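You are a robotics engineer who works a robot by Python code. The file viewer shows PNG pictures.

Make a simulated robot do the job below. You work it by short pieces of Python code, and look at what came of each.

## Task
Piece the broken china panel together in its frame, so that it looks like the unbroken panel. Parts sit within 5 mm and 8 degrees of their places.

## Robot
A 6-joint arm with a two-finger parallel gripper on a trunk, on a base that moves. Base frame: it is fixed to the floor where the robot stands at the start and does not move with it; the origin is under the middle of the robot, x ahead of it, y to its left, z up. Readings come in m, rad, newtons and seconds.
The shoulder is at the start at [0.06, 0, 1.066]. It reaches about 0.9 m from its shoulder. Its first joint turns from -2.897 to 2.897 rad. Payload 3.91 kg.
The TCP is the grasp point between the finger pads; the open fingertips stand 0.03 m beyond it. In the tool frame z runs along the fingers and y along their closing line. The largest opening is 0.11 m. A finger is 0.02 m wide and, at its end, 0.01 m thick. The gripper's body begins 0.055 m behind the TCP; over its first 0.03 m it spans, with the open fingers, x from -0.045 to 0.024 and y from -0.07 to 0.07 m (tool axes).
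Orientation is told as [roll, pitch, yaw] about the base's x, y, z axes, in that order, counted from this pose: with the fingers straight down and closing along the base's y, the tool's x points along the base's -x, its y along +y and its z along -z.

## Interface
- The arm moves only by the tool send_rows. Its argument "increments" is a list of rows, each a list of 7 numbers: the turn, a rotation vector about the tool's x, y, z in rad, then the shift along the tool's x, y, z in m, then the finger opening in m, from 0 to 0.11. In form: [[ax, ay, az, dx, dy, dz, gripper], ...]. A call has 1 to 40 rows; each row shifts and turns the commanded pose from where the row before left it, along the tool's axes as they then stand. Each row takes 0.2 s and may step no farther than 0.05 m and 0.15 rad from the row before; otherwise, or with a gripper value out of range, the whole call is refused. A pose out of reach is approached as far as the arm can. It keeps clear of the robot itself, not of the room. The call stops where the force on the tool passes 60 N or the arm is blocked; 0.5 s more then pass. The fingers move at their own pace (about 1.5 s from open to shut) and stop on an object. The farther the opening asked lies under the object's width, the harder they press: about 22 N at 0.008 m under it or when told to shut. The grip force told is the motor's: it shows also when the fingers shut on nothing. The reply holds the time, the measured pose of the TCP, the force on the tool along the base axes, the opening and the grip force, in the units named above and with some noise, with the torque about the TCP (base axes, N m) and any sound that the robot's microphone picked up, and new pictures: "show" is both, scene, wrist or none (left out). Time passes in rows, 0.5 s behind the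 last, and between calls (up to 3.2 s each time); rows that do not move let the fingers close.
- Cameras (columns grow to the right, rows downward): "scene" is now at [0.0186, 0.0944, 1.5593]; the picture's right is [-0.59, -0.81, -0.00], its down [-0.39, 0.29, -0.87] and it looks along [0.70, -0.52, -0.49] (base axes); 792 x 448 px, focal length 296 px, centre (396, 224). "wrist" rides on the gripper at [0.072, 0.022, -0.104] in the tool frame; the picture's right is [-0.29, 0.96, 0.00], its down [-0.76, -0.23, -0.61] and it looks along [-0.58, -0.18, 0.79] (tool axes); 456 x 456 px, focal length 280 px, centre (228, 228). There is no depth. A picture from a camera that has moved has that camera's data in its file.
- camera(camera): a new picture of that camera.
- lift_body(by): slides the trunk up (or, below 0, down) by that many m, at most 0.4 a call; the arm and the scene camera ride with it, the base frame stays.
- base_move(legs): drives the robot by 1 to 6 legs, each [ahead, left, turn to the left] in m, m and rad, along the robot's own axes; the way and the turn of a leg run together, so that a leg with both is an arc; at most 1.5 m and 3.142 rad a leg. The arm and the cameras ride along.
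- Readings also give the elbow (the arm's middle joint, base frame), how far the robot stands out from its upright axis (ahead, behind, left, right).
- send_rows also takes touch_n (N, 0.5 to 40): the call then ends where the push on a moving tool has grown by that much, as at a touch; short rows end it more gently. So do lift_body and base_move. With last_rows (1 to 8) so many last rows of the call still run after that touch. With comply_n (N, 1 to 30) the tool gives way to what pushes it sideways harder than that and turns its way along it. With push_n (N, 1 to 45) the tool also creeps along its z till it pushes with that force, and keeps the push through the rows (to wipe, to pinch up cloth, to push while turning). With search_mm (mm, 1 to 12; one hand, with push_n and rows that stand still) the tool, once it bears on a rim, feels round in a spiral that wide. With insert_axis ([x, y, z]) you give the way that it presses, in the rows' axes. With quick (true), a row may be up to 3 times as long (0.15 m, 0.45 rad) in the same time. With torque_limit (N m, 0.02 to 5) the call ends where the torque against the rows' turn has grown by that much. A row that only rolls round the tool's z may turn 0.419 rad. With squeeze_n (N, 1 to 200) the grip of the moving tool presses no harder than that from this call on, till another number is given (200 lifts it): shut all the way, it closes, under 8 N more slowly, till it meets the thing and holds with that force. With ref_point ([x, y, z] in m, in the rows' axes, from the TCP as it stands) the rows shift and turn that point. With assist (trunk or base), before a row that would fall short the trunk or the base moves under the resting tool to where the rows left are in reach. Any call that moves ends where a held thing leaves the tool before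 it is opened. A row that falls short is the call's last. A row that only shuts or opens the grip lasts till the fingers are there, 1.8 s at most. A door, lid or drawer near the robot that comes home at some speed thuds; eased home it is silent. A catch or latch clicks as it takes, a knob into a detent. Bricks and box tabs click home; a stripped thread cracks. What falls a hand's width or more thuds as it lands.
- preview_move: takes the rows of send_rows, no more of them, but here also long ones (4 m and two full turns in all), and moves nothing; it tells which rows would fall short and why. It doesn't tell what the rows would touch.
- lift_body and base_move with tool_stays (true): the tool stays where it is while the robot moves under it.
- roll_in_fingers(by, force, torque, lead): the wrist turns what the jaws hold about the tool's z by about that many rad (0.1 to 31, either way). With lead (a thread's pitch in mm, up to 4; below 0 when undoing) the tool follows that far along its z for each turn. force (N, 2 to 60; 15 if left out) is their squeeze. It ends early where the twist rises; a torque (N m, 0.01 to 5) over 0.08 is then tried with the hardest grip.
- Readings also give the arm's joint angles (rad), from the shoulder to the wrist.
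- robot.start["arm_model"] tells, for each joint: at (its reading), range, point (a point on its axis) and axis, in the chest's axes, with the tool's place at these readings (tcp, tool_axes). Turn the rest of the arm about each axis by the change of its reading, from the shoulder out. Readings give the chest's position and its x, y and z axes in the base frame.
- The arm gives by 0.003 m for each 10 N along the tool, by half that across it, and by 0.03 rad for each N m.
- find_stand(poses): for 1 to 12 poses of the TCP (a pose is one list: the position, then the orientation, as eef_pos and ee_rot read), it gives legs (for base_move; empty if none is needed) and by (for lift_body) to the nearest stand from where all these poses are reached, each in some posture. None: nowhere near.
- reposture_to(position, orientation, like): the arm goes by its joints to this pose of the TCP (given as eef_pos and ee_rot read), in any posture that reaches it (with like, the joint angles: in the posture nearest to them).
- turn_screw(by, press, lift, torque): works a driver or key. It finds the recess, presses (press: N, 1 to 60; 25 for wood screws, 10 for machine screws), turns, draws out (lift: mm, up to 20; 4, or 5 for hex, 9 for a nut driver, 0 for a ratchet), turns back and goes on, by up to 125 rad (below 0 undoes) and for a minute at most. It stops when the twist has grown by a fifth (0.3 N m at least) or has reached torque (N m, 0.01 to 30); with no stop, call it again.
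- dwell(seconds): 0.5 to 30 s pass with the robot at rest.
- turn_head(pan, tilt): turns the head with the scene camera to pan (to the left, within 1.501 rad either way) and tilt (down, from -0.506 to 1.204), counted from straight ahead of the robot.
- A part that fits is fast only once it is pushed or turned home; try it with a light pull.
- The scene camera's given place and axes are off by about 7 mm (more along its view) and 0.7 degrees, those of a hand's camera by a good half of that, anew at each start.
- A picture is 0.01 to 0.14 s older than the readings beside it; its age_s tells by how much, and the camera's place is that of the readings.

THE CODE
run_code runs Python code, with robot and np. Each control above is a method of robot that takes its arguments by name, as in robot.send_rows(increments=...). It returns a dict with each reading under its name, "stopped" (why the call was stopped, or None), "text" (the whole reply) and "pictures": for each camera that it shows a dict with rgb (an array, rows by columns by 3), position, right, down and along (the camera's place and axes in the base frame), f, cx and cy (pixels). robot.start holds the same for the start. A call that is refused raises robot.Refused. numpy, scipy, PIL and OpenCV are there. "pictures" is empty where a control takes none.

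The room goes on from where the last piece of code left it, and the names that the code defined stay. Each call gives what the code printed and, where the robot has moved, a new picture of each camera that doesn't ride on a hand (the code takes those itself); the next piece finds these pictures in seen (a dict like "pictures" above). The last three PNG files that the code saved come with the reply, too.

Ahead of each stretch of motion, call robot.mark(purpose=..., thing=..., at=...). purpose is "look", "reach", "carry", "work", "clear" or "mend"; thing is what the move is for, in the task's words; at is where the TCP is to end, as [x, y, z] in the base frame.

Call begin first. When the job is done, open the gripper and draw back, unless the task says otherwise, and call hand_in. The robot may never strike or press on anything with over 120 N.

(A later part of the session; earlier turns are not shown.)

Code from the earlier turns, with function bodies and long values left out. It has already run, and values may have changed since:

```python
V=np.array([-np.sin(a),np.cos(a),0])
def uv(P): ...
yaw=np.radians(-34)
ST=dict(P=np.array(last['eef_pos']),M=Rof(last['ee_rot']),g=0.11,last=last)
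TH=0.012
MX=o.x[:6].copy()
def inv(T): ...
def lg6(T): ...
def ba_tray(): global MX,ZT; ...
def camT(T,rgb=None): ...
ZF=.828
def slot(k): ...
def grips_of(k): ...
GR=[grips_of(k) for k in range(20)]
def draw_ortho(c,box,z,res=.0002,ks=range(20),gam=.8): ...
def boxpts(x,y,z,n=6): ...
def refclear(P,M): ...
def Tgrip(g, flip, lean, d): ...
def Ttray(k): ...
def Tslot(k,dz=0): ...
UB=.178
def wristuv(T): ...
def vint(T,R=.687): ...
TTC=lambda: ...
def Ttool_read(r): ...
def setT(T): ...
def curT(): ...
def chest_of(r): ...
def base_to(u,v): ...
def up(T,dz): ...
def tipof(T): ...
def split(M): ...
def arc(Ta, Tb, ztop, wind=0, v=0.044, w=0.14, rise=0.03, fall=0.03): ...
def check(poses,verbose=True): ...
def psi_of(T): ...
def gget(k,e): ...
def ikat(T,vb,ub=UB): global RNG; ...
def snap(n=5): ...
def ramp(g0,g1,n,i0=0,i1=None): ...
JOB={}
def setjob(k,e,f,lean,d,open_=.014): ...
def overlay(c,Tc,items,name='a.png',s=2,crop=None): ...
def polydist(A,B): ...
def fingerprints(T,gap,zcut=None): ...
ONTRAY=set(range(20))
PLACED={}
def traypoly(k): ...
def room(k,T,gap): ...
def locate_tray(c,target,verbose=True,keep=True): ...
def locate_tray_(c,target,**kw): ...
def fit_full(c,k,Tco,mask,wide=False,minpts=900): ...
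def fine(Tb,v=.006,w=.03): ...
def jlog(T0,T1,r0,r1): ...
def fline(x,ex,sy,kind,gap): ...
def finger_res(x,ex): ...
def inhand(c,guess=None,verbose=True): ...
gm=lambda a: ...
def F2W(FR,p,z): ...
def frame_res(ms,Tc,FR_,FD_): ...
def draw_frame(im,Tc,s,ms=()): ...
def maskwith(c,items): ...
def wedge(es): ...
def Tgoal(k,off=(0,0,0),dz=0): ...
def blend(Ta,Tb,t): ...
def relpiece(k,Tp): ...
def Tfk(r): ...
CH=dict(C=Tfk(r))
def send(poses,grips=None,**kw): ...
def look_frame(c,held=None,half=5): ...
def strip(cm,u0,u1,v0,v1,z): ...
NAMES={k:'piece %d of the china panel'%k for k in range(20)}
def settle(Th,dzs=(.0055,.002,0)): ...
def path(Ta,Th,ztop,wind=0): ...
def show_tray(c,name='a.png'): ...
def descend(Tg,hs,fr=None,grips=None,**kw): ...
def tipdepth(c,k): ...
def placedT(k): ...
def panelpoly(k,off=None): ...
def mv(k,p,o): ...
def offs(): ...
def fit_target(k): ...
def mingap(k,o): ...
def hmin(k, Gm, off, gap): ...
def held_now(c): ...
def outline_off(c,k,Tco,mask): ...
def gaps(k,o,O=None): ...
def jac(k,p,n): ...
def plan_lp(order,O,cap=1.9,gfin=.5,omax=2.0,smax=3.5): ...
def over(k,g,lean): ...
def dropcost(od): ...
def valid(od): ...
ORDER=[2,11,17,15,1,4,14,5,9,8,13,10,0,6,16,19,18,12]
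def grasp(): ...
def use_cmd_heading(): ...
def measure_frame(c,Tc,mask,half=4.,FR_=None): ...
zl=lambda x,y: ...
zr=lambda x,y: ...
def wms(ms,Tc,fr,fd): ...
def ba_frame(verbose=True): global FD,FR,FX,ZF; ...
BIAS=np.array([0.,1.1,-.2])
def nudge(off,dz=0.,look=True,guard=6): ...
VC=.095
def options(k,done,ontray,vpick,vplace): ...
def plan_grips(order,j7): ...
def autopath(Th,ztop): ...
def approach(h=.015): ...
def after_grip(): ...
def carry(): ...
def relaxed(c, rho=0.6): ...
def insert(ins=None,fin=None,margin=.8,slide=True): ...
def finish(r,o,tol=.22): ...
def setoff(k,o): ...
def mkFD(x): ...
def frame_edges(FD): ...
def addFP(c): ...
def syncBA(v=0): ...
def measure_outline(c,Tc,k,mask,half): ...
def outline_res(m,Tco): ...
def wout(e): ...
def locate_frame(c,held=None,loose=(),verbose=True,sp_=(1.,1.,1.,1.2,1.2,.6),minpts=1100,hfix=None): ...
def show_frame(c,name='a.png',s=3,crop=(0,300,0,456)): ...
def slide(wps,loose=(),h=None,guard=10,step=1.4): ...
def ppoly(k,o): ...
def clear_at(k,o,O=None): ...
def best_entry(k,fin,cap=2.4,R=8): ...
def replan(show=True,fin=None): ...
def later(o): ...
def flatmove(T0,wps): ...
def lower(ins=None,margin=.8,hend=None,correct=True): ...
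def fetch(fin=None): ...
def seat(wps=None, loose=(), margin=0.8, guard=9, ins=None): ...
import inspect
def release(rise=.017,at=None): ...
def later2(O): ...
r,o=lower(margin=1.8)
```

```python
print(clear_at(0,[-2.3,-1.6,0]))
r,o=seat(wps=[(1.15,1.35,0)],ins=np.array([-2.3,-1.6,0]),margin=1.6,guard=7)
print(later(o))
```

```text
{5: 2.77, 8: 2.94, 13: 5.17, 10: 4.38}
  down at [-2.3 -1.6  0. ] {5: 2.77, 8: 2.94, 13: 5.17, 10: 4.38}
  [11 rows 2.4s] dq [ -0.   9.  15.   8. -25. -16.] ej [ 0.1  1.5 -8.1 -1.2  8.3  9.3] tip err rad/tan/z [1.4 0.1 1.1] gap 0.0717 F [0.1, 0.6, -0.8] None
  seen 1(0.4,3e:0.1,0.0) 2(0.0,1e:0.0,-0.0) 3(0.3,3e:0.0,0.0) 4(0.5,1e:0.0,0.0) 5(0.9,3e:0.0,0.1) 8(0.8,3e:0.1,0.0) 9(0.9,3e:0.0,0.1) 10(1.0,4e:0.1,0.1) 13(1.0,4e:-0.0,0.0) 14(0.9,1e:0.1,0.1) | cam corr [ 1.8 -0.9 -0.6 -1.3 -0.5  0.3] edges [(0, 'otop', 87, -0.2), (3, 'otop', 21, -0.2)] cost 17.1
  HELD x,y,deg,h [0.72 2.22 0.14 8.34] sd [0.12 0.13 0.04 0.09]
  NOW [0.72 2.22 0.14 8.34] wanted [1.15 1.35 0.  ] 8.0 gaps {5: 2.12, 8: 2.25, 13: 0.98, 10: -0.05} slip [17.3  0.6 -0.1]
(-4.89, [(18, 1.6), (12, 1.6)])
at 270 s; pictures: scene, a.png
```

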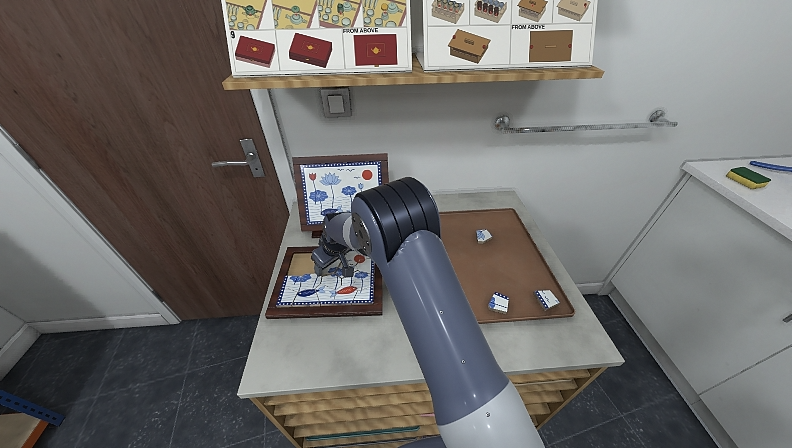

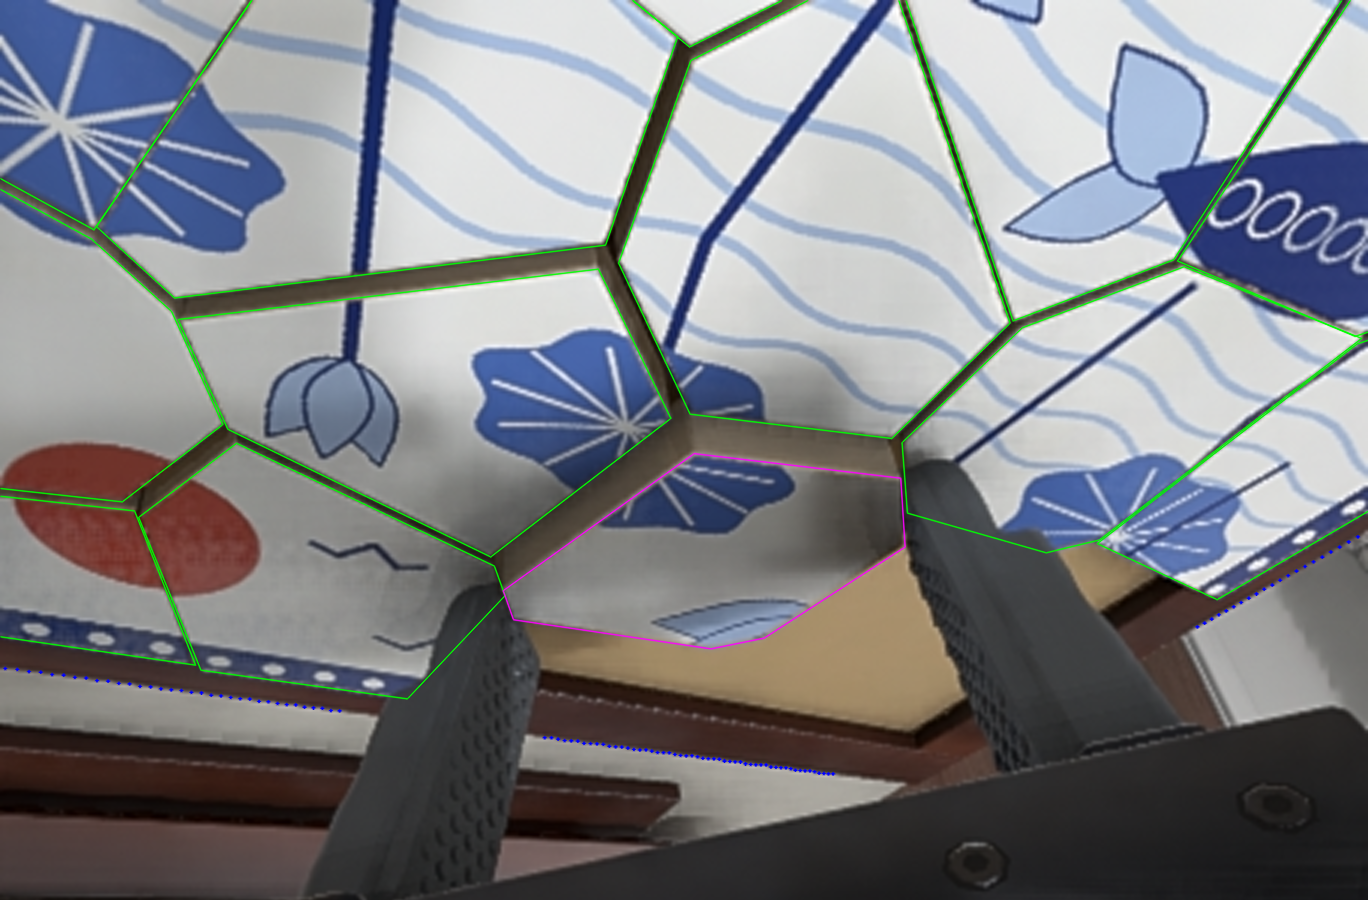

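```python
release(at=np.array([1.25,1.7,0.1,8.3]));addFP(ST['c']);print(later2(offs()))
```

```text
[6 rows 1.8s] dq [  1. -31.   6.  -8.  23.   0.] ej [ -1.2   2.3 -10.2  -5.2  12.   14.9] tip err rad/tan/z [1.2 0.6 1. ] gap 0.0787 F [-0.4, -0.8, 0.4] None
  placed 0 frac 1.00 rms 0.019 edges 6 off [0.74 1.95 0.31] change [-0.5  0.2  3.7] free tilt/z [-8.9 -4.6  0.2]
  seen 1(0.3,3e:-0.0,0.0) 2(0.3,1e:0.0,0.0) 3(0.4,3e:0.1,0.1) 4(0.6,1e:0.1,0.0) 5(1.0,5e:0.1,-0.0) 8(1.0,4e:-0.0,-0.0) 9(0.7,3e:0.1,0.1) 10(0.9,4e:0.0,0.1) 11(0.0,1e:-0.0,0.0) 13(1.0,5e:0.1,0.0) 14(1.0,2e:-0.0,-0.1) | cam corr [ 0.9 -0.3 -0.9 -0.9 -0.9  0.6] edges [(0, 'otop', 110, -0.1), (3, 'otop', 26, -0.1)] cost 18.5
PLACED 0 [0.74 1.95 0.31] moved in the drop [-0.51  0.25  0.21] gaps {5: 2.1, 13: 1.1, 10: 0.4, 8: 2.6}
(-4.84, [(6, [1.4, 1.6], 2.0), (16, [-0.4, -0.7], 2.0), (19, [0.7, -1.0], 2.0), (18, [0.3, -0.1], 1.6), (12, [0.3, 0.3], 1.6)])
at 272 s; pictures: scene, a.png
```

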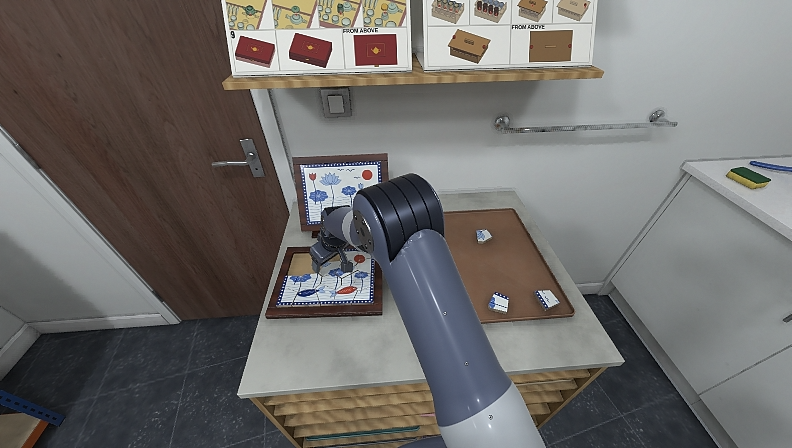

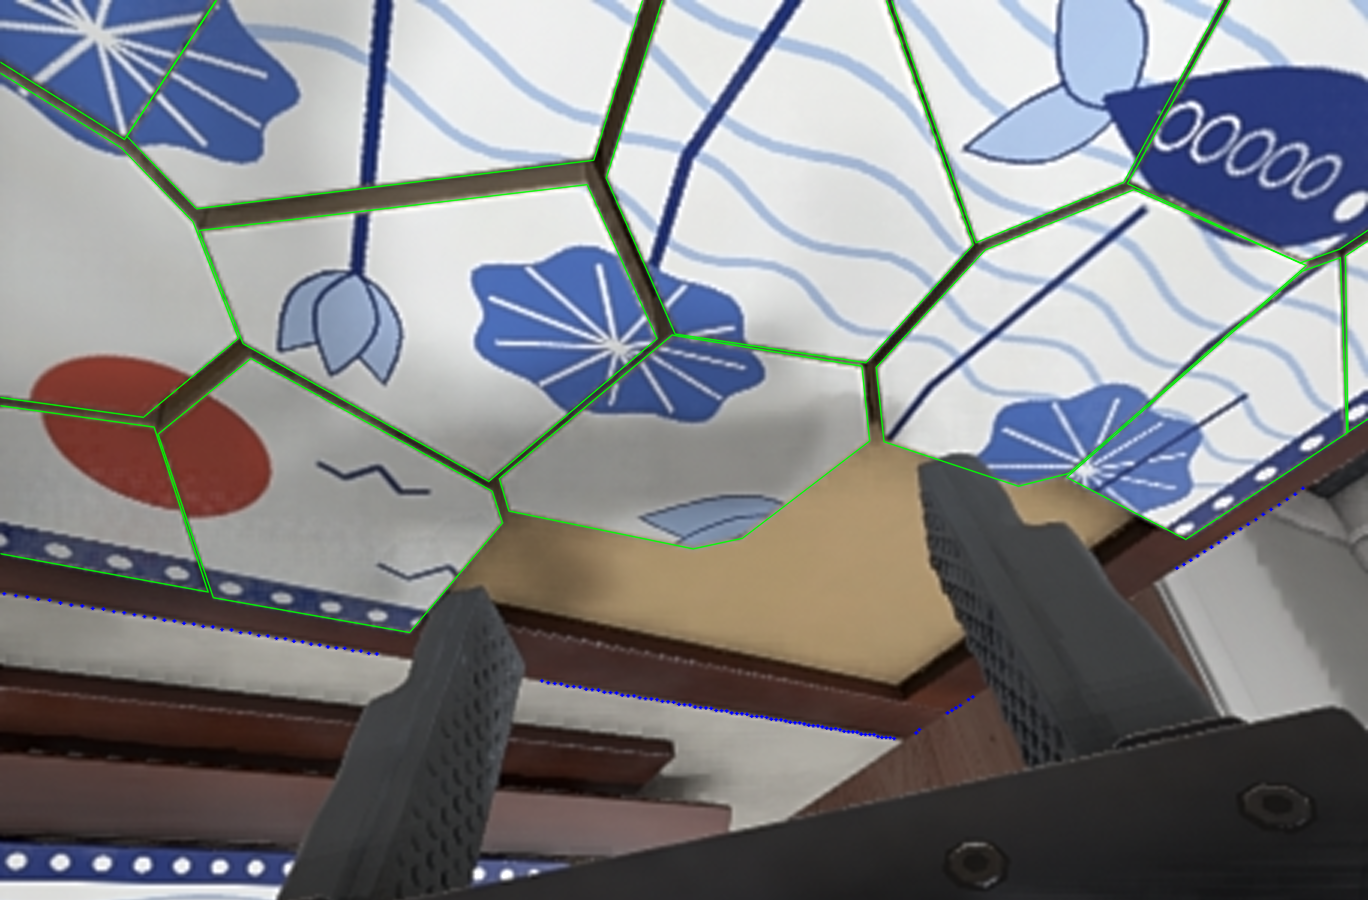

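```python
od=[j for j in ORDER if j not in PLACED];pg=plan_grips(od,ST['last']['joint angles'][6])
for o in pg[2]: print({a:(round(float(b),4)) for a,b in o.items()})
print(BIAS,MX,uv(chest_of(ST['last'])[0]),chest_of(ST['last'])[1],yaw)
for j in od: print(j,uv(Ttray(j)[:3,3]).round(3),uv(Tslot(j)[:3,3]).round(3))
```

```text
{'k': 6.0, 'e': 4.0, 'f': 1.0, 'lean': 5.0, 'd': 0.0055, 'ja': -0.12, 'jb': 2.5, 'pen': -0.2574, 'room': 108.9, 'drop': 1.0, 'seen': 0.0, 'sc': 4.2295}
{'k': 16.0, 'e': 1.0, 'f': -1.0, 'lean': 0.0, 'd': 0.0049, 'ja': 2.77, 'jb': 0.38, 'pen': -0.9663, 'room': 10.7, 'drop': 0.0, 'seen': 2.0, 'sc': 1.465}
{'k': 19.0, 'e': 0.0, 'f': 1.0, 'lean': 0.0, 'd': 0.0049, 'ja': -0.93, 'jb': 1.87, 'pen': -0.0174, 'room': 14.8, 'drop': 1.0, 'seen': 1.0, 'sc': 1.2697}
{'k': 18.0, 'e': 0.0, 'f': -1.0, 'lean': 0.0, 'd': 0.0049, 'ja': 1.35, 'jb': 0.28, 'pen': -0.2936, 'room': 7.2, 'drop': 1.0, 'seen': 3.0, 'sc': -0.0254}
{'k': 12.0, 'e': 1.0, 'f': -1.0, 'lean': -0.0, 'd': 0.0049, 'ja': -1.17, 'jb': 0.15, 'pen': -1.3361, 'room': 22.0, 'drop': 1.0, 'seen': 4.0, 'sc': 4.1443}
[ 0.   1.1 -0.2] [-4.0908  4.0213  3.8999 -4.8867 -1.6462 -2.1866] [ 0.1792 -0.0404  1.0657] -0.5929394653944614 -0.5934119456780721
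6 [ 0.91  -0.238  0.837] [0.814 0.319 0.845]
16 [ 0.652 -0.037  0.837] [0.855 0.365 0.845]
19 [ 0.652 -0.338  0.837] [0.855 0.26  0.845]
18 [ 0.65  -0.204  0.837] [0.805 0.366 0.845]
12 [ 0.738 -0.037  0.837] [0.855 0.308 0.845]
at 272 s; pictures: none, as the robot has not moved
```

```python
o=pg[2][0];k=6;setjob(6,o['e'],o['f'],o['lean'],o['d'],.011)
mv_=approach()
if mv_ is not None and np.hypot(*mv_[:2])<2.5 and grasp():
    ONTRAY.discard(k);replan(False);Th=Tgoal(k,JOB['ins'],.0165)@JOB['Gm'];ch,hd=chest_of(ST['last']);dv=VC-uv(ch)[1]
    Ts=up(Th,.03);Ts[:3,3]-=V*dv;use_cmd_heading();ps=None
    for wind in (0,-1,1):
        p_=arc(curT(),Ts,ZF+TH+.04,wind)
        if check(p_): ps=p_;break
    print('ref on the base step',[round(refclear(Ts[:3,3]+V*dv*t,Ts[:3,:3]),3) for t in (0,.25,.5,.75,1)],refclear(Th[:3,3],Th[:3,:3]))
```

```text
rows 17 ikerr 0.0000 j4min 0.33 j6 0.62..1.37 j7 -0.44..-0.12 refclear 0.141 wristz 1.11
  [17 rows 4.2s] dq [ 751.  401. -836. -197.  739.  320.] ej [-2.1 -7.2 11.3 -3.3 -0.8  6.5] tip err rad/tan/z [-1.8  0.7  1.1] gap 0.062 F [0.3, -0.3, -0.2] None
  target moved [0.3 0.6 0.1] rms 0.032 tool vs wanted [ 1.9  3.6  2.6  0.2 -0.7  0.9] room [(211.8, 12, 'rim', 120.2), (216.1, 19, 'rim', 108.6)]
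  [8 rows 2.6s] dq [  2.  31.  -1.   6. -37. -10.] ej [-3.6 -8.4 16.5 -4.8 -5.4  9.6] tip err rad/tan/z [-2.1  1.4  0.2] gap 0.0513 F [0.6, -0.9, 0.1] None
  gripped: moved [-0.3 -0.1 -4. ] rms 0.035 tips [6.01 5.98 4.33 4.3 ] vs plan [ 1.1 -0.5  6.   0.2  0.4  0.4] width 51.1 gap 51.3 force 10.3
rows 18 ikerr 0.0000 j4min 0.35 j6 1.18..1.35 j7 -0.12..2.50 refclear 0.113 wristz 1.12
ref on the base step [np.float64(0.125), np.float64(0.125), np.float64(0.125), np.float64(0.125), np.float64(0.125)] 0.11092623547713876
at 279 s; pictures: scene, a.png
```

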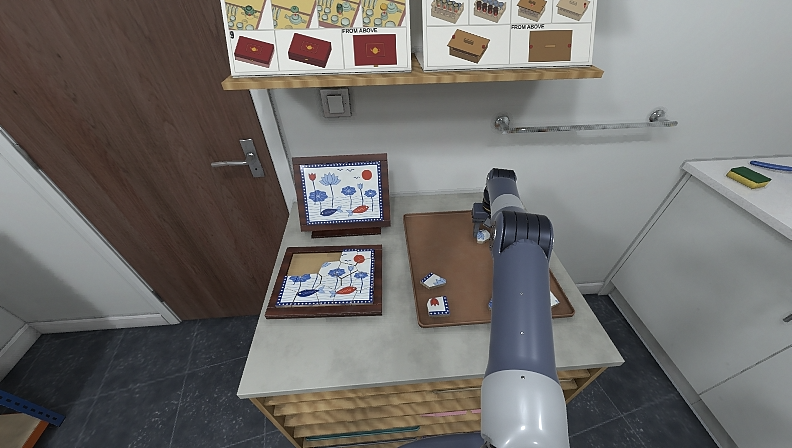

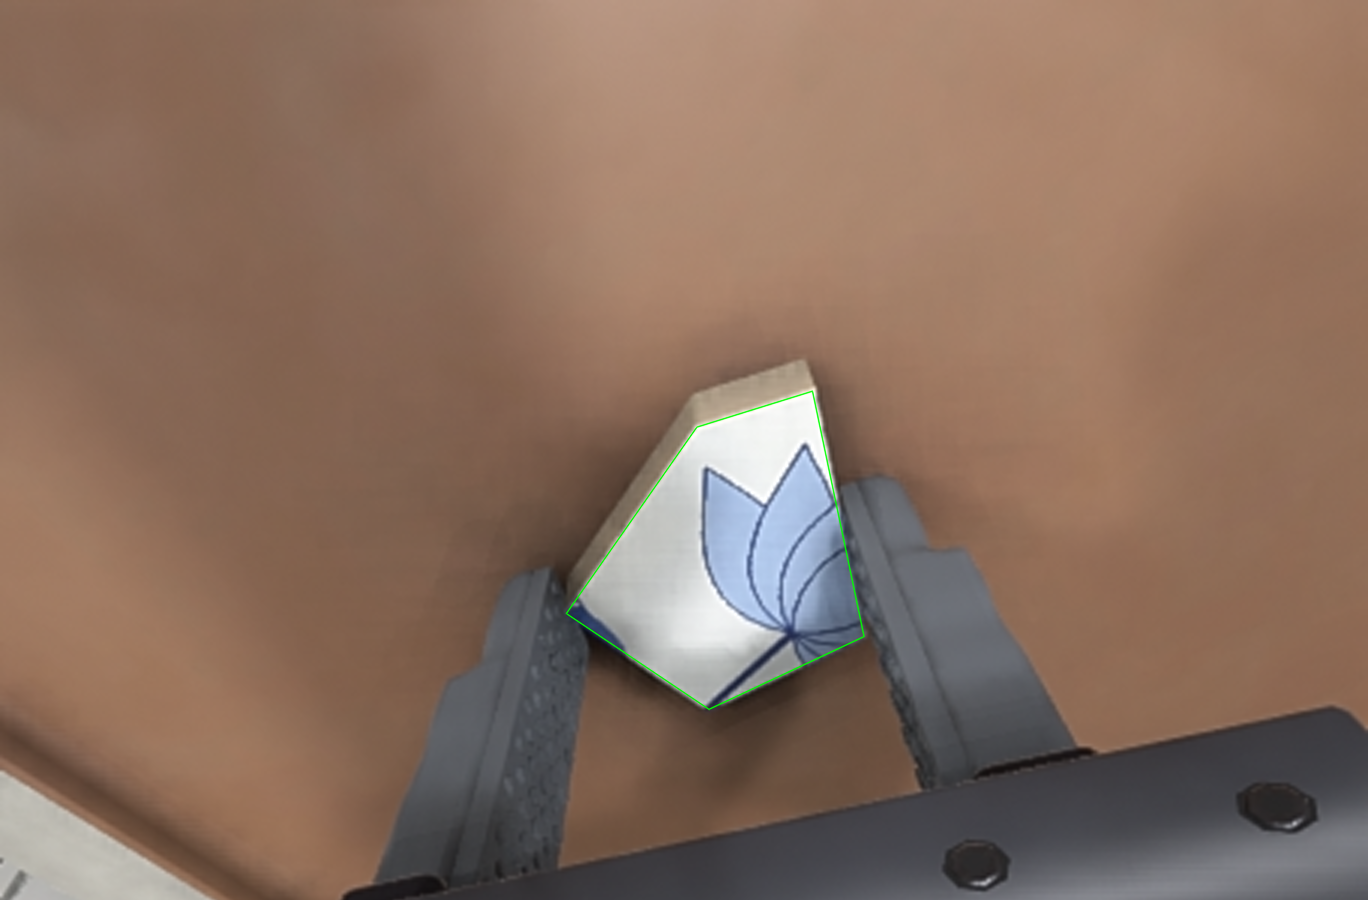

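```python
robot.mark(purpose='carry',thing=NAMES[6],at=(Tgoal(6)@JOB['Gm'])[:3,3].tolist())
r=send(ps)
if not r['stopped']:
    r=base_to(UB,VC);print(r['text'][:600])
    T=Tfk(r);print('cmd vs fk',lg6(inv(CH['C'])@T).round(1),'tool vs hover',lg6(inv(Th)@curT()).round(1))
```

```text
[18 rows 4.1s] dq [-687. -272.  391.  -64.   38. 2615.] ej [ -5.7   2.9 -15.2   3.4  15.8   1.4] tip err rad/tan/z [1.3 4.2 2.9] gap 0.0513 F [0.2, -0.7, -0.4] None
base None [0.1781 0.0948 1.0654] -0.5911366939654865 0.0513
time: 284.4
eef_pos: [0.8548, -0.1849, 0.9187]
ee_rot: [-0.007, -0.089, -2.685]
ft_force: [0.6, -0.9, -0.5]
ft_torque: [0.01, -0.01, 0.07]
finger_gap: 0.0513
grip_force: 10.3
joint angles: [-0.394, 1.136, 0.0, 0.719, -0.049, 1.36, 2.499]
elbow: [0.5596, -0.1157, 1.2441]
trunk travel left (down, up): [-0.506, 0.084]
robot x, y, heading: [0.201, -0.0224, -0.594]
stands out: [0.721, 0.296, 0.312, 0.296]
chest position: [0.2007, -0.021, 1.0654]
chest axes: [[0.8303, -0.5573, -0.0012], [0.5573, 0.8303, -0.0006], [0.0013, -0.0002, 1.0]]
head pan, tilt: [-0.08, 0.719]
cmd vs fk [ 6.1  0.2 -0.5  1.6 -1.1 -3.4] tool vs hover [  6.3  -1.1  -2.1  -1.7   0.5 -32.2]
at 284 s; pictures: scene
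```

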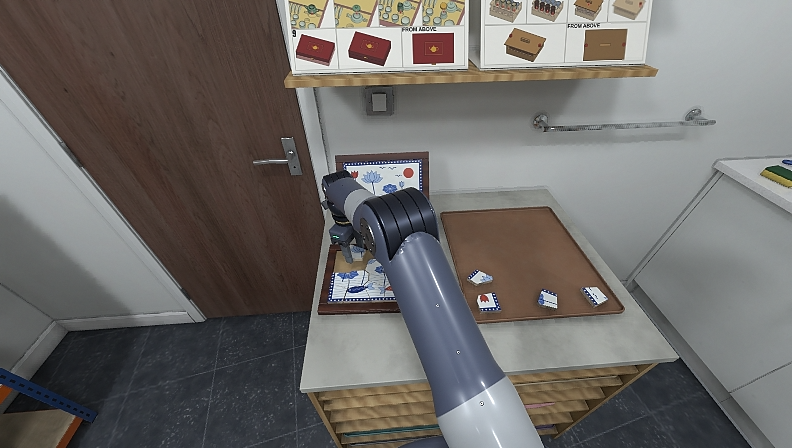

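```python
c=snap();locate_frame(c,6,sp_=(2,2,2,2,2,1));show_frame(c,'b.png');ST['c']=c;print('  slip',held_now(c)[1].round(2));replan()
```

```text
placed 11 frac 1.00 rms 0.026 edges 2 off [-0.22  1.02 -0.02] change [ 0.6 -0.2  2.1] free tilt/z [ 0.5 -3.4 -0.5]
  seen 1(0.5,2e:0.2,-0.2) 2(0.3,1e:0.4,-0.1) 4(0.0,1e:0.1,-0.0) 5(0.5,2e:0.0,-0.1) 8(0.0,2e:0.1,0.0) 9(0.0,1e:0.0,-0.0) 10(0.8,3e:0.3,-0.1) 13(0.3,2e:0.1,-0.1) 14(1.0,2e:0.3,-0.2) | cam corr [-0.2  0.3 -0.9  0.4  0.2  0.7] edges [(0, 'otop', 42, 0.1), (2, 'otop', 50, 0.0), (3, 'otop', 83, -0.2)] cost 11.9
  HELD x,y,deg,h [-3.13 -1.03 -0.13 49.07] sd [0.13 0.13 0.05 0.13]
  slip [-10.63   0.12  -0.21]
  plan: down at [-0.74  0.56  0.  ] room 2.45 home [ 1.35  1.58 -0.  ] {8: 1.39, 0: 0.19} later (-4.35, [(18, 1.6), (12, 1.6)])
at 284 s; pictures: b.png
```

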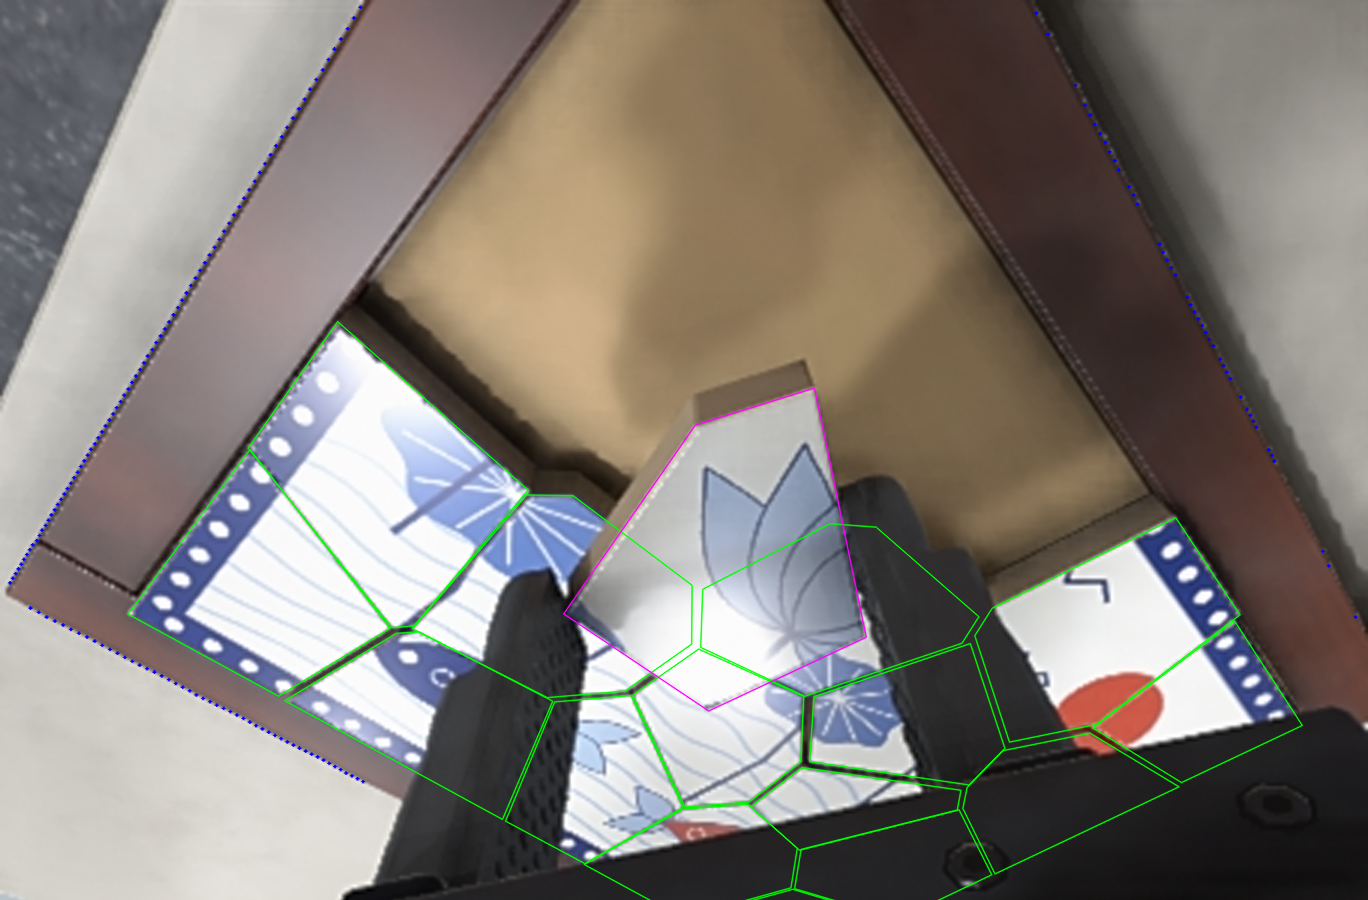

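```python
src=inspect.getsource(seat).replace("    hs=[min(h0,max(h0-1,13.5)),min(h0,max(h0-2.5,13.5))] if np.hypot(*(ins-o0[:3])[:2])>.05 else [];n0=len(hs);h=hs[-1] if hs else h0",
"    hs=[min(h0,max(h0-1,13.5)),min(h0,max(h0-2.5,13.5))] if np.hypot(*(ins-o0[:3])[:2])>.05 else [];n0=len(hs);h=hs[-1] if hs else h0\n    while h>17: h-=4.8 if h>20 else 3;hs.append(h)")
src=src.replace("def seat(","def seat2(");exec(src)
print(clear_at(6,[-2.6,-1.2,0]),clear_at(6,[1.6,1.9,0]))
r,o=seat2(wps=[(1.6,1.9,0)],ins=np.array([-2.6,-1.2,0]),margin=1.7,guard=7)
print(later(o))
```

```text
{8: 4.34, 0: 4.64} {8: 1.06, 0: -0.12}
  down at [-2.6 -1.2  0. ] {8: 4.34, 0: 4.64}
  [18 rows 4.4s] dq [   7.   44.   55.   -7. -102.    3.] ej [-1.9 -2.1 -3.7  3.9  9.4 -2.7] tip err rad/tan/z [-0.3  2.   2.5] gap 0.0513 F [0.7, -0.8, -0.4] None
  seen 0(0.5,2e:0.2,-0.2) 1(0.0,2e:-0.0,0.1) 2(0.0,1e:0.1,0.0) 5(0.0,1e:0.0,0.0) 8(0.3,3e:0.1,-0.0) 10(0.0,3e:0.1,-0.0) 11(1.0,2e:0.0,-0.1) 14(1.0,2e:0.1,-0.1) | cam corr [-0.   0.1 -0.2  1.2  0.5  0.5] edges [(0, 'otop', 42, 0.0), (2, 'otop', 39, 0.0), (3, 'otop', 41, -0.0)] cost 7.4
  HELD x,y,deg,h [ 1.4   2.83 -0.16  6.83] sd [0.06 0.07 0.04 0.1 ]
  NOW [ 1.4   2.83 -0.16  6.83] wanted [1.6 1.9 0. ] 7.8 gaps {8: 0.16, 0: -0.04} slip [-11.8   0.1  -0.2]
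(-4.26, [(18, 1.5)])
at 289 s; pictures: scene, a.png
```

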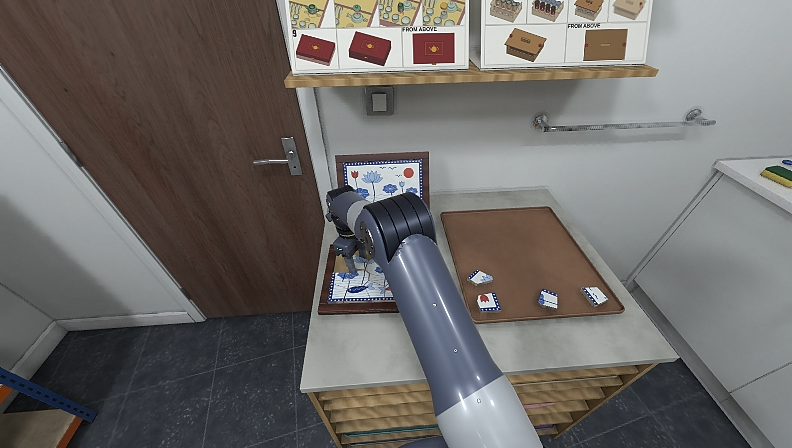

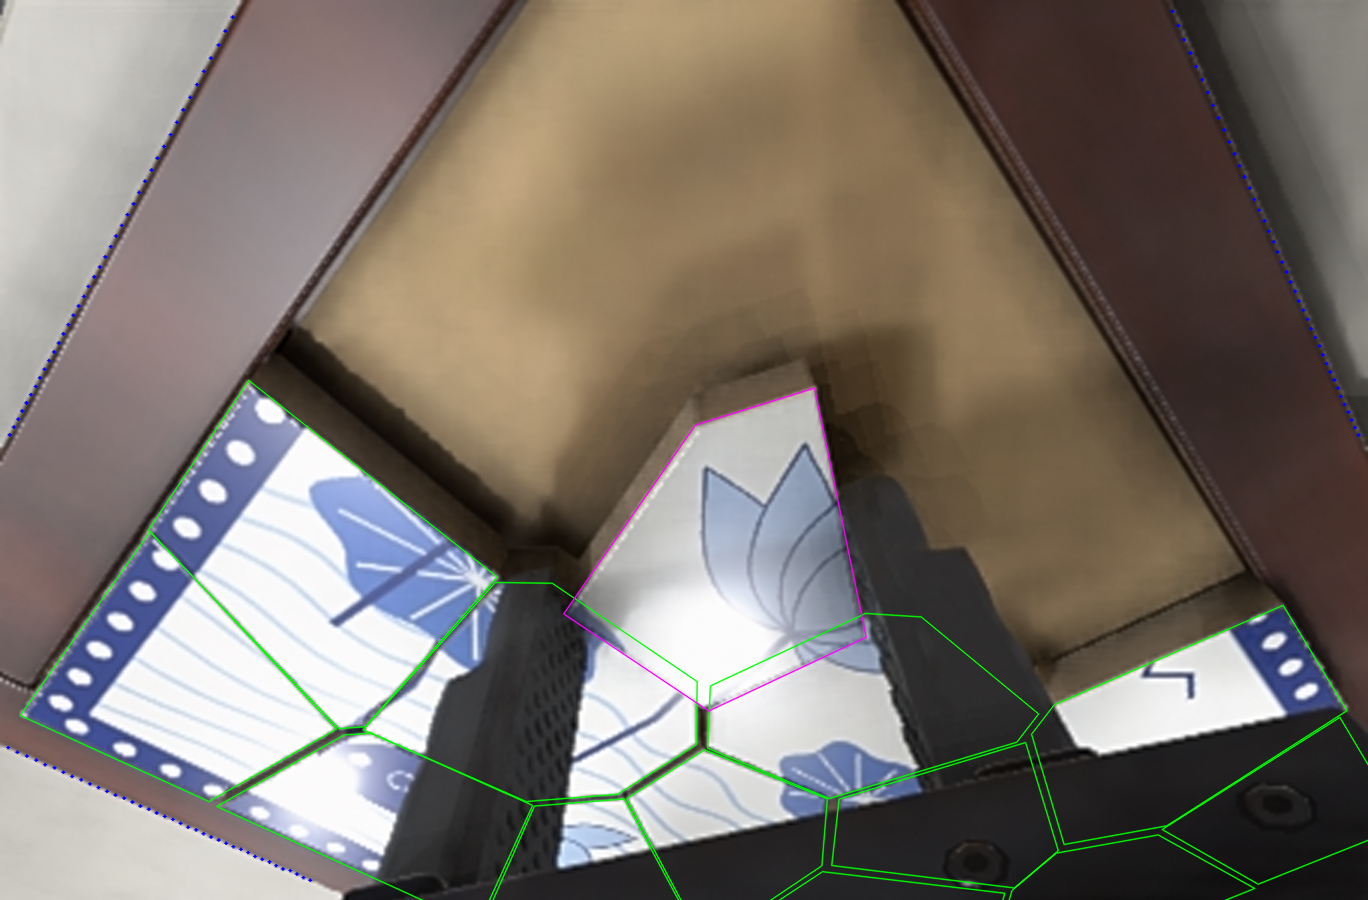

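```python
release(at=np.array([1.6,1.9,0,7.2]));addFP(ST['c']);print(later2(offs()));print({k:v.round(2).tolist() for k,v in offs().items()})
```

```text
[6 rows 1.7s] dq [  3. -22.  -5.  -3.  23.   3.] ej [-0.8 -1.3 -8.5  3.2 14.4  3.3] tip err rad/tan/z [0.1 1.2 3.5] gap 0.0584 F [0.5, 0.2, 0.5] None
  placed 0 frac 0.70 rms 0.016 edges 3 off [1.04 1.8  0.35] change [ 0.2 -0.   1.3] free tilt/z [-21.1   8.4   3.3]
  placed 6 frac 1.00 rms 0.023 edges 5 off [1.43 0.75 0.3 ] change [-0.1 -1.2  5.2] free tilt/z [-11.7   8.8   2.6]
  seen 1(0.3,2e:0.1,-0.0) 2(0.0,1e:0.1,0.0) 5(0.4,1e:0.1,-0.0) 8(0.4,4e:0.2,-0.1) 10(0.7,3e:0.1,0.1) 11(1.0,2e:-0.0,-0.0) 14(1.0,2e:0.0,-0.1) | cam corr [-0.1  0.2 -0.8  0.7  0.5  0.3] edges [(0, 'otop', 56, 0.0), (2, 'otop', 42, 0.0), (3, 'otop', 55, -0.1)] cost 11.6
PLACED 6 [1.43 0.75 0.3 ] moved in the drop [-0.17 -1.15  0.3 ] gaps {0: 0.7, 8: 2.2}
(-3.66, [(16, [0.4, -0.9], 1.8), (19, [0.8, -1.0], 2.0), (18, [0.4, -0.1], 1.7), (12, [0.8, -0.1], 1.2)])
{7: [0.94, 1.54, 0.08], 3: [1.65, 1.26, 0.05], 2: [1.13, 1.44, -0.01], 11: [-0.22, 0.93, -0.01], 17: [1.32, 1.57, -0.14], 15: [0.63, 1.64, -0.08], 1: [1.06, 1.4, -0.55], 4: [0.29, 0.56, 0.35], 14: [-0.7, 1.43, -0.82], 5: [0.29, -1.38, -0.11], 9: [1.91, 2.65, -0.28], 8: [-1.07, 2.31, -0.46], 13: [1.82, 0.11, -0.04], 10: [0.64, 1.58, -0.5], 0: [1.04, 1.8, 0.35], 6: [1.43, 0.75, 0.3]}
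at 291 s; pictures: scene, a.png
```

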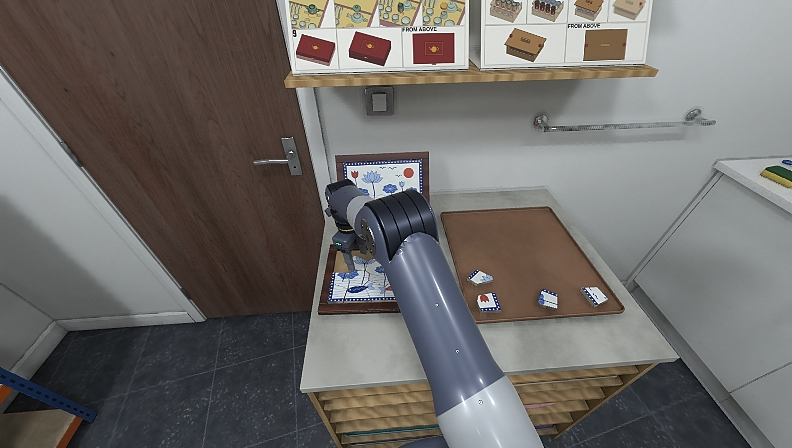

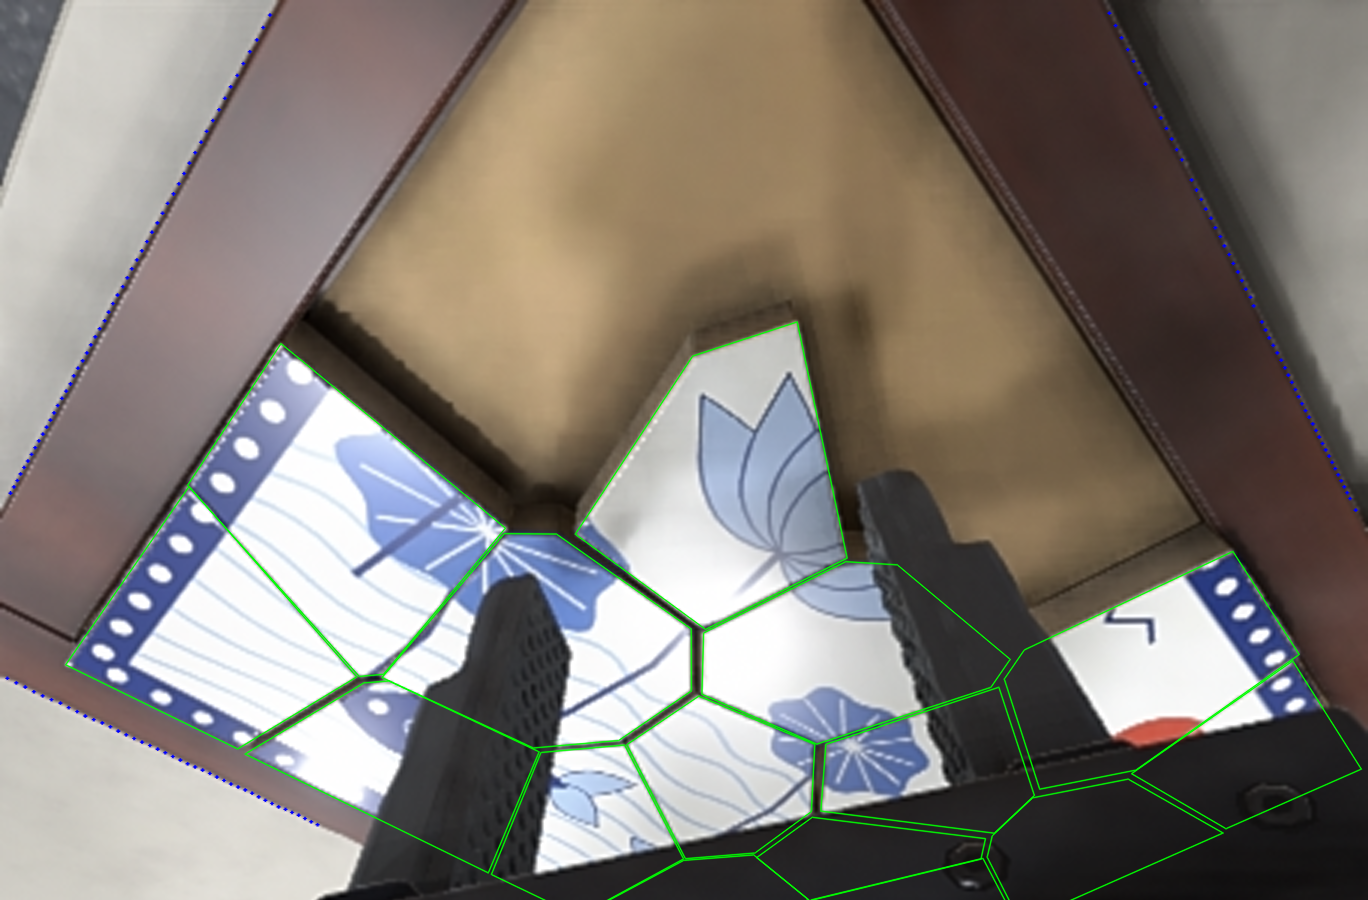

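```python
import itertools
O=offs();res=[]
for od in itertools.permutations([16,19,18,12]):
    f_,pl=plan_lp(list(od),O,cap=2.0,gfin=.3,omax=2.2,smax=6)
    if pl: res.append((round(f_,2),od,[(j,pl[j][:2].round(1).tolist(),round(float(pl[j][5]),2)) for j in od]))
for x in sorted(res)[:12]: print(x)
for j in (16,19,18,12): print(j,[(g['edge'],round(g['score'],1),round(g['w'],1),g['vertex'],round(g['slope'],1),round(g['L'])) for g in GR[j]])
```

```text
(-4.02, (16, 12, 18, 19), [(16, [-1.0, -0.6], 1.85), (12, [-1.6, -0.3], 1.51), (18, [0.4, -0.1], 1.68), (19, [-0.8, 0.4], 1.66)])
(-4.02, (16, 12, 19, 18), [(16, [-1.0, -0.6], 1.85), (12, [-1.6, -0.3], 1.51), (19, [-0.8, 0.4], 1.66), (18, [0.4, -0.1], 1.68)])
(-4.02, (16, 18, 12, 19), [(16, [-1.0, -0.6], 1.85), (18, [0.4, -0.1], 1.68), (12, [-1.6, -0.3], 1.51), (19, [-0.8, 0.4], 1.66)])
(-3.99, (18, 16, 12, 19), [(18, [0.4, 1.5], 1.68), (16, [-0.5, 0.5], 1.85), (12, [-1.2, -0.1], 1.51), (19, [-0.6, 0.2], 1.51)])
(-3.66, (16, 18, 19, 12), [(16, [0.4, -0.9], 1.85), (18, [0.4, -0.1], 1.68), (19, [0.8, -1.0], 2.0), (12, [0.8, -0.1], 1.23)])
(-3.66, (16, 19, 12, 18), [(16, [0.4, -0.9], 1.85), (19, [0.8, -1.0], 2.0), (12, [0.8, -0.1], 1.23), (18, [0.4, -0.1], 1.68)])
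(-3.66, (16, 19, 18, 12), [(16, [0.4, -0.9], 1.85), (19, [0.8, -1.0], 2.0), (18, [0.4, -0.1], 1.68), (12, [0.8, -0.1], 1.23)])
(-3.66, (19, 16, 12, 18), [(19, [0.8, -1.0], 2.0), (16, [0.4, -0.9], 1.85), (12, [0.8, -0.1], 1.23), (18, [0.4, -0.1], 1.68)])
(-3.66, (19, 16, 18, 12), [(19, [0.8, -1.0], 2.0), (16, [0.4, -0.9], 1.85), (18, [0.4, -0.1], 1.68), (12, [0.8, -0.1], 1.23)])
(-3.64, (18, 16, 19, 12), [(18, [0.4, 1.5], 1.68), (16, [0.5, 0.5], 1.85), (19, [0.8, -1.0], 2.0), (12, [0.8, -0.1], 1.23)])
(-3.64, (18, 19, 16, 12), [(18, [0.4, 1.5], 1.68), (19, [0.8, -1.0], 2.0), (16, [0.5, 0.5], 1.85), (12, [0.8, -0.1], 1.23)])
(-3.64, (19, 18, 16, 12), [(19, [0.8, -1.0], 2.0), (18, [0.4, 1.5], 1.68), (16, [0.5, 0.5], 1.85), (12, [0.8, -0.1], 1.23)])
16 [(4, np.float64(2.6), np.float64(55.9), np.True_, 0, 57), (1, np.float64(1.5), np.float64(55.8), np.False_, np.float64(4.4), 32), (0, np.float64(-0.7), np.float64(53.1), np.False_, np.float64(9.1), 53), (3, np.float64(-0.7), np.float64(53.1), np.False_, np.float64(9.1), 48), (2, np.float64(-7.9), np.float64(64.4), np.True_, 0, 19)]
19 [(0, np.float64(1.3), np.float64(46.4), np.False_, np.float64(4.8), 59), (2, np.float64(1.3), np.float64(46.4), np.False_, np.float64(4.8), 41), (3, np.float64(-0.7), np.float64(57.1), np.True_, 0, 49), (1, np.float64(-1.5), np.float64(57.9), np.True_, 0, 45)]
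18 [(0, np.float64(-0.0), np.float64(56.0), np.True_, 0, 42), (3, np.float64(-2.2), np.float64(54.2), np.False_, np.float64(12.5), 37), (2, np.float64(-2.4), np.float64(45.0), np.False_, np.float64(13.0), 49), (4, np.float64(-2.4), np.float64(45.0), np.False_, np.float64(13.0), 48), (1, np.float64(-10.3), np.float64(63.5), np.True_, 0, 10)]
12 [(1, np.float64(4.1), np.float64(47.9), np.True_, 0, 49), (3, np.float64(3.6), np.float64(47.4), np.True_, 0, 51), (4, np.float64(-0.5), np.float64(48.2), np.False_, np.float64(8.7), 32), (2, np.float64(-2.3), np.float64(72.6), np.True_, 0, 10), (0, np.float64(-8.8), np.float64(47.5), np.False_, np.float64(27.1), 44)]
at 291 s; pictures: none, as the robot has not moved
```

```python
O=offs();O[5]=np.array([1.3,-1.0,0]);O[4]=np.array([1.2,.5,0]);print(later2(O))
O[16]=np.array([-.6,-.9,0]);print(later2(O))
pg=plan_grips([16,19,18,12],ST['last']['joint angles'][6])
for o in pg[2]: print({a:(round(float(b),4)) for a,b in o.items()})
for o in options(16,set(PLACED),set(ONTRAY),VC,VC): print({a:(round(float(b),3)) for a,b in o.items()})
```

```text
(-4.04, [(16, [0.5, -0.9], 1.8), (19, [2.0, -1.0], 2.0), (18, [0.4, -0.1], 1.7), (12, [1.7, 0.2], 1.5)])
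(-3.55, [(19, [2.0, -1.0], 2.0), (18, [0.4, -0.1], 1.7), (12, [1.7, 0.2], 1.5)])
{'k': 16.0, 'e': 1.0, 'f': -1.0, 'lean': 0.0, 'd': 0.0049, 'ja': 2.77, 'jb': 0.38, 'pen': -0.9663, 'room': 10.7, 'drop': 0.0, 'seen': 2.0, 'sc': 1.465}
{'k': 19.0, 'e': 0.0, 'f': 1.0, 'lean': 0.0, 'd': 0.0049, 'ja': -0.93, 'jb': 1.87, 'pen': -0.0174, 'room': 14.8, 'drop': 1.0, 'seen': 1.0, 'sc': 1.2697}
{'k': 18.0, 'e': 0.0, 'f': -1.0, 'lean': 0.0, 'd': 0.0049, 'ja': 1.35, 'jb': 0.28, 'pen': -0.2936, 'room': 7.2, 'drop': 1.0, 'seen': 3.0, 'sc': -0.0254}
{'k': 12.0, 'e': 1.0, 'f': -1.0, 'lean': -0.0, 'd': 0.0049, 'ja': -1.17, 'jb': 0.15, 'pen': -1.3361, 'room': 22.0, 'drop': 1.0, 'seen': 4.0, 'sc': 4.1443}
{'k': 16.0, 'e': 4.0, 'f': 1.0, 'lean': -0.0, 'd': 0.005, 'ja': 2.85, 'jb': 0.46, 'pen': -0.653, 'room': 10.2, 'drop': 1.0, 'seen': 2.0, 'sc': 2.612}
{'k': 16.0, 'e': 4.0, 'f': -1.0, 'lean': -0.0, 'd': 0.005, 'ja': -0.29, 'jb': -2.69, 'pen': -0.053, 'room': 10.2, 'drop': 1.0, 'seen': 0.0, 'sc': 2.612}
{'k': 16.0, 'e': 1.0, 'f': 1.0, 'lean': 0.0, 'd': 0.005, 'ja': -0.37, 'jb': -2.77, 'pen': -0.366, 'room': 10.7, 'drop': 0.0, 'seen': 0.0, 'sc': 1.465}
{'k': 16.0, 'e': 1.0, 'f': -1.0, 'lean': 0.0, 'd': 0.005, 'ja': 2.77, 'jb': 0.38, 'pen': -0.966, 'room': 10.7, 'drop': 0.0, 'seen': 2.0, 'sc': 1.465}
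at 291 s; pictures: none, as the robot has not moved
```

```python
fetch()
```

```text
PIECE 16 {'e': 1.0, 'f': -1.0, 'lean': 0.0, 'd': 0.0049, 'ja': 2.77, 'jb': 0.38, 'room': 10.7}
rows 15 ikerr 0.0000 j4min 0.76 j6 0.75..1.32 j7 2.51..2.77 refclear 0.120 wristz 1.11
  [15 rows 4.1s] dq [ 711. -405.  898.   56. -569.  255.] ej [-4.9 -5.8  0.9  5.3  9.8  2.7] tip err rad/tan/z [-1.5  2.9  2.3] gap 0.066 F [-0.3, 1.1, 0.5] None
  target moved [ 0.5  1.  -0. ] rms 0.051 tool vs wanted [ 7.6 -3.   2.5 -0.8  1.3  1.7] room [(65.7, 12, 'rim', 33.1), (64.1, 12, 'rim', 11.1)]
  [8 rows 2.7s] dq [ -1.  46.   3. -15. -60.   8.] ej [-3.7 -6.4  4.   3.6  5.9  6. ] tip err rad/tan/z [-2.   2.1  2. ] gap 0.056 F [-0.2, -0.2, -0.8] None
  gripped: moved [-0.2  1.6 -1.5] rms 0.051 tips [4.86 5.06 4.88 5.08] vs plan [-3.7  1.2  4.3  0.4  0.1  0.1] width 55.8 gap 56.0 force 10.9
rows 29 ikerr 0.0000 j4min 0.37 j6 0.71..1.44 j7 0.38..2.78 refclear 0.104 wristz 1.11
  [29 rows 6.4s] dq [ -713.   574. -1296.     6.   723. -2403.] ej [-0.9 -2.4 -4.5  7.6  7.4  1.5] tip err rad/tan/z [0.2 2.4 3.1] gap 0.056 F [-0.1, -0.1, -0.9] None
  seen 0(0.7,3e:0.1,0.1) 5(0.3,2e:0.1,-0.0) 6(1.0,5e:-0.1,0.0) 8(0.4,2e:0.0,-0.0) 14(0.0,1e:-0.0,0.1) | cam corr [ 0.1 -0.1 -0.2 -0.2 -0.2  0.4] edges [(0, 'otop', 86, -0.0), (3, 'otop', 39, -0.0)] cost 6.6
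  HELD x,y,deg,h [-1.06 -1.64  0.25 17.23] sd [0.08 0.14 0.04 0.16]
  slip [ 0.57 -0.03  0.01]
  plan: down at [0.48 0.47 0.  ] room 1.79 home [ 0.49 -0.69 -0.  ] {-1: 0.63, 6: 2.32} later (-3.15, [(18, 1.6), (12, 1.2)])
at 304 s; pictures: scene, a.png, b.png
```

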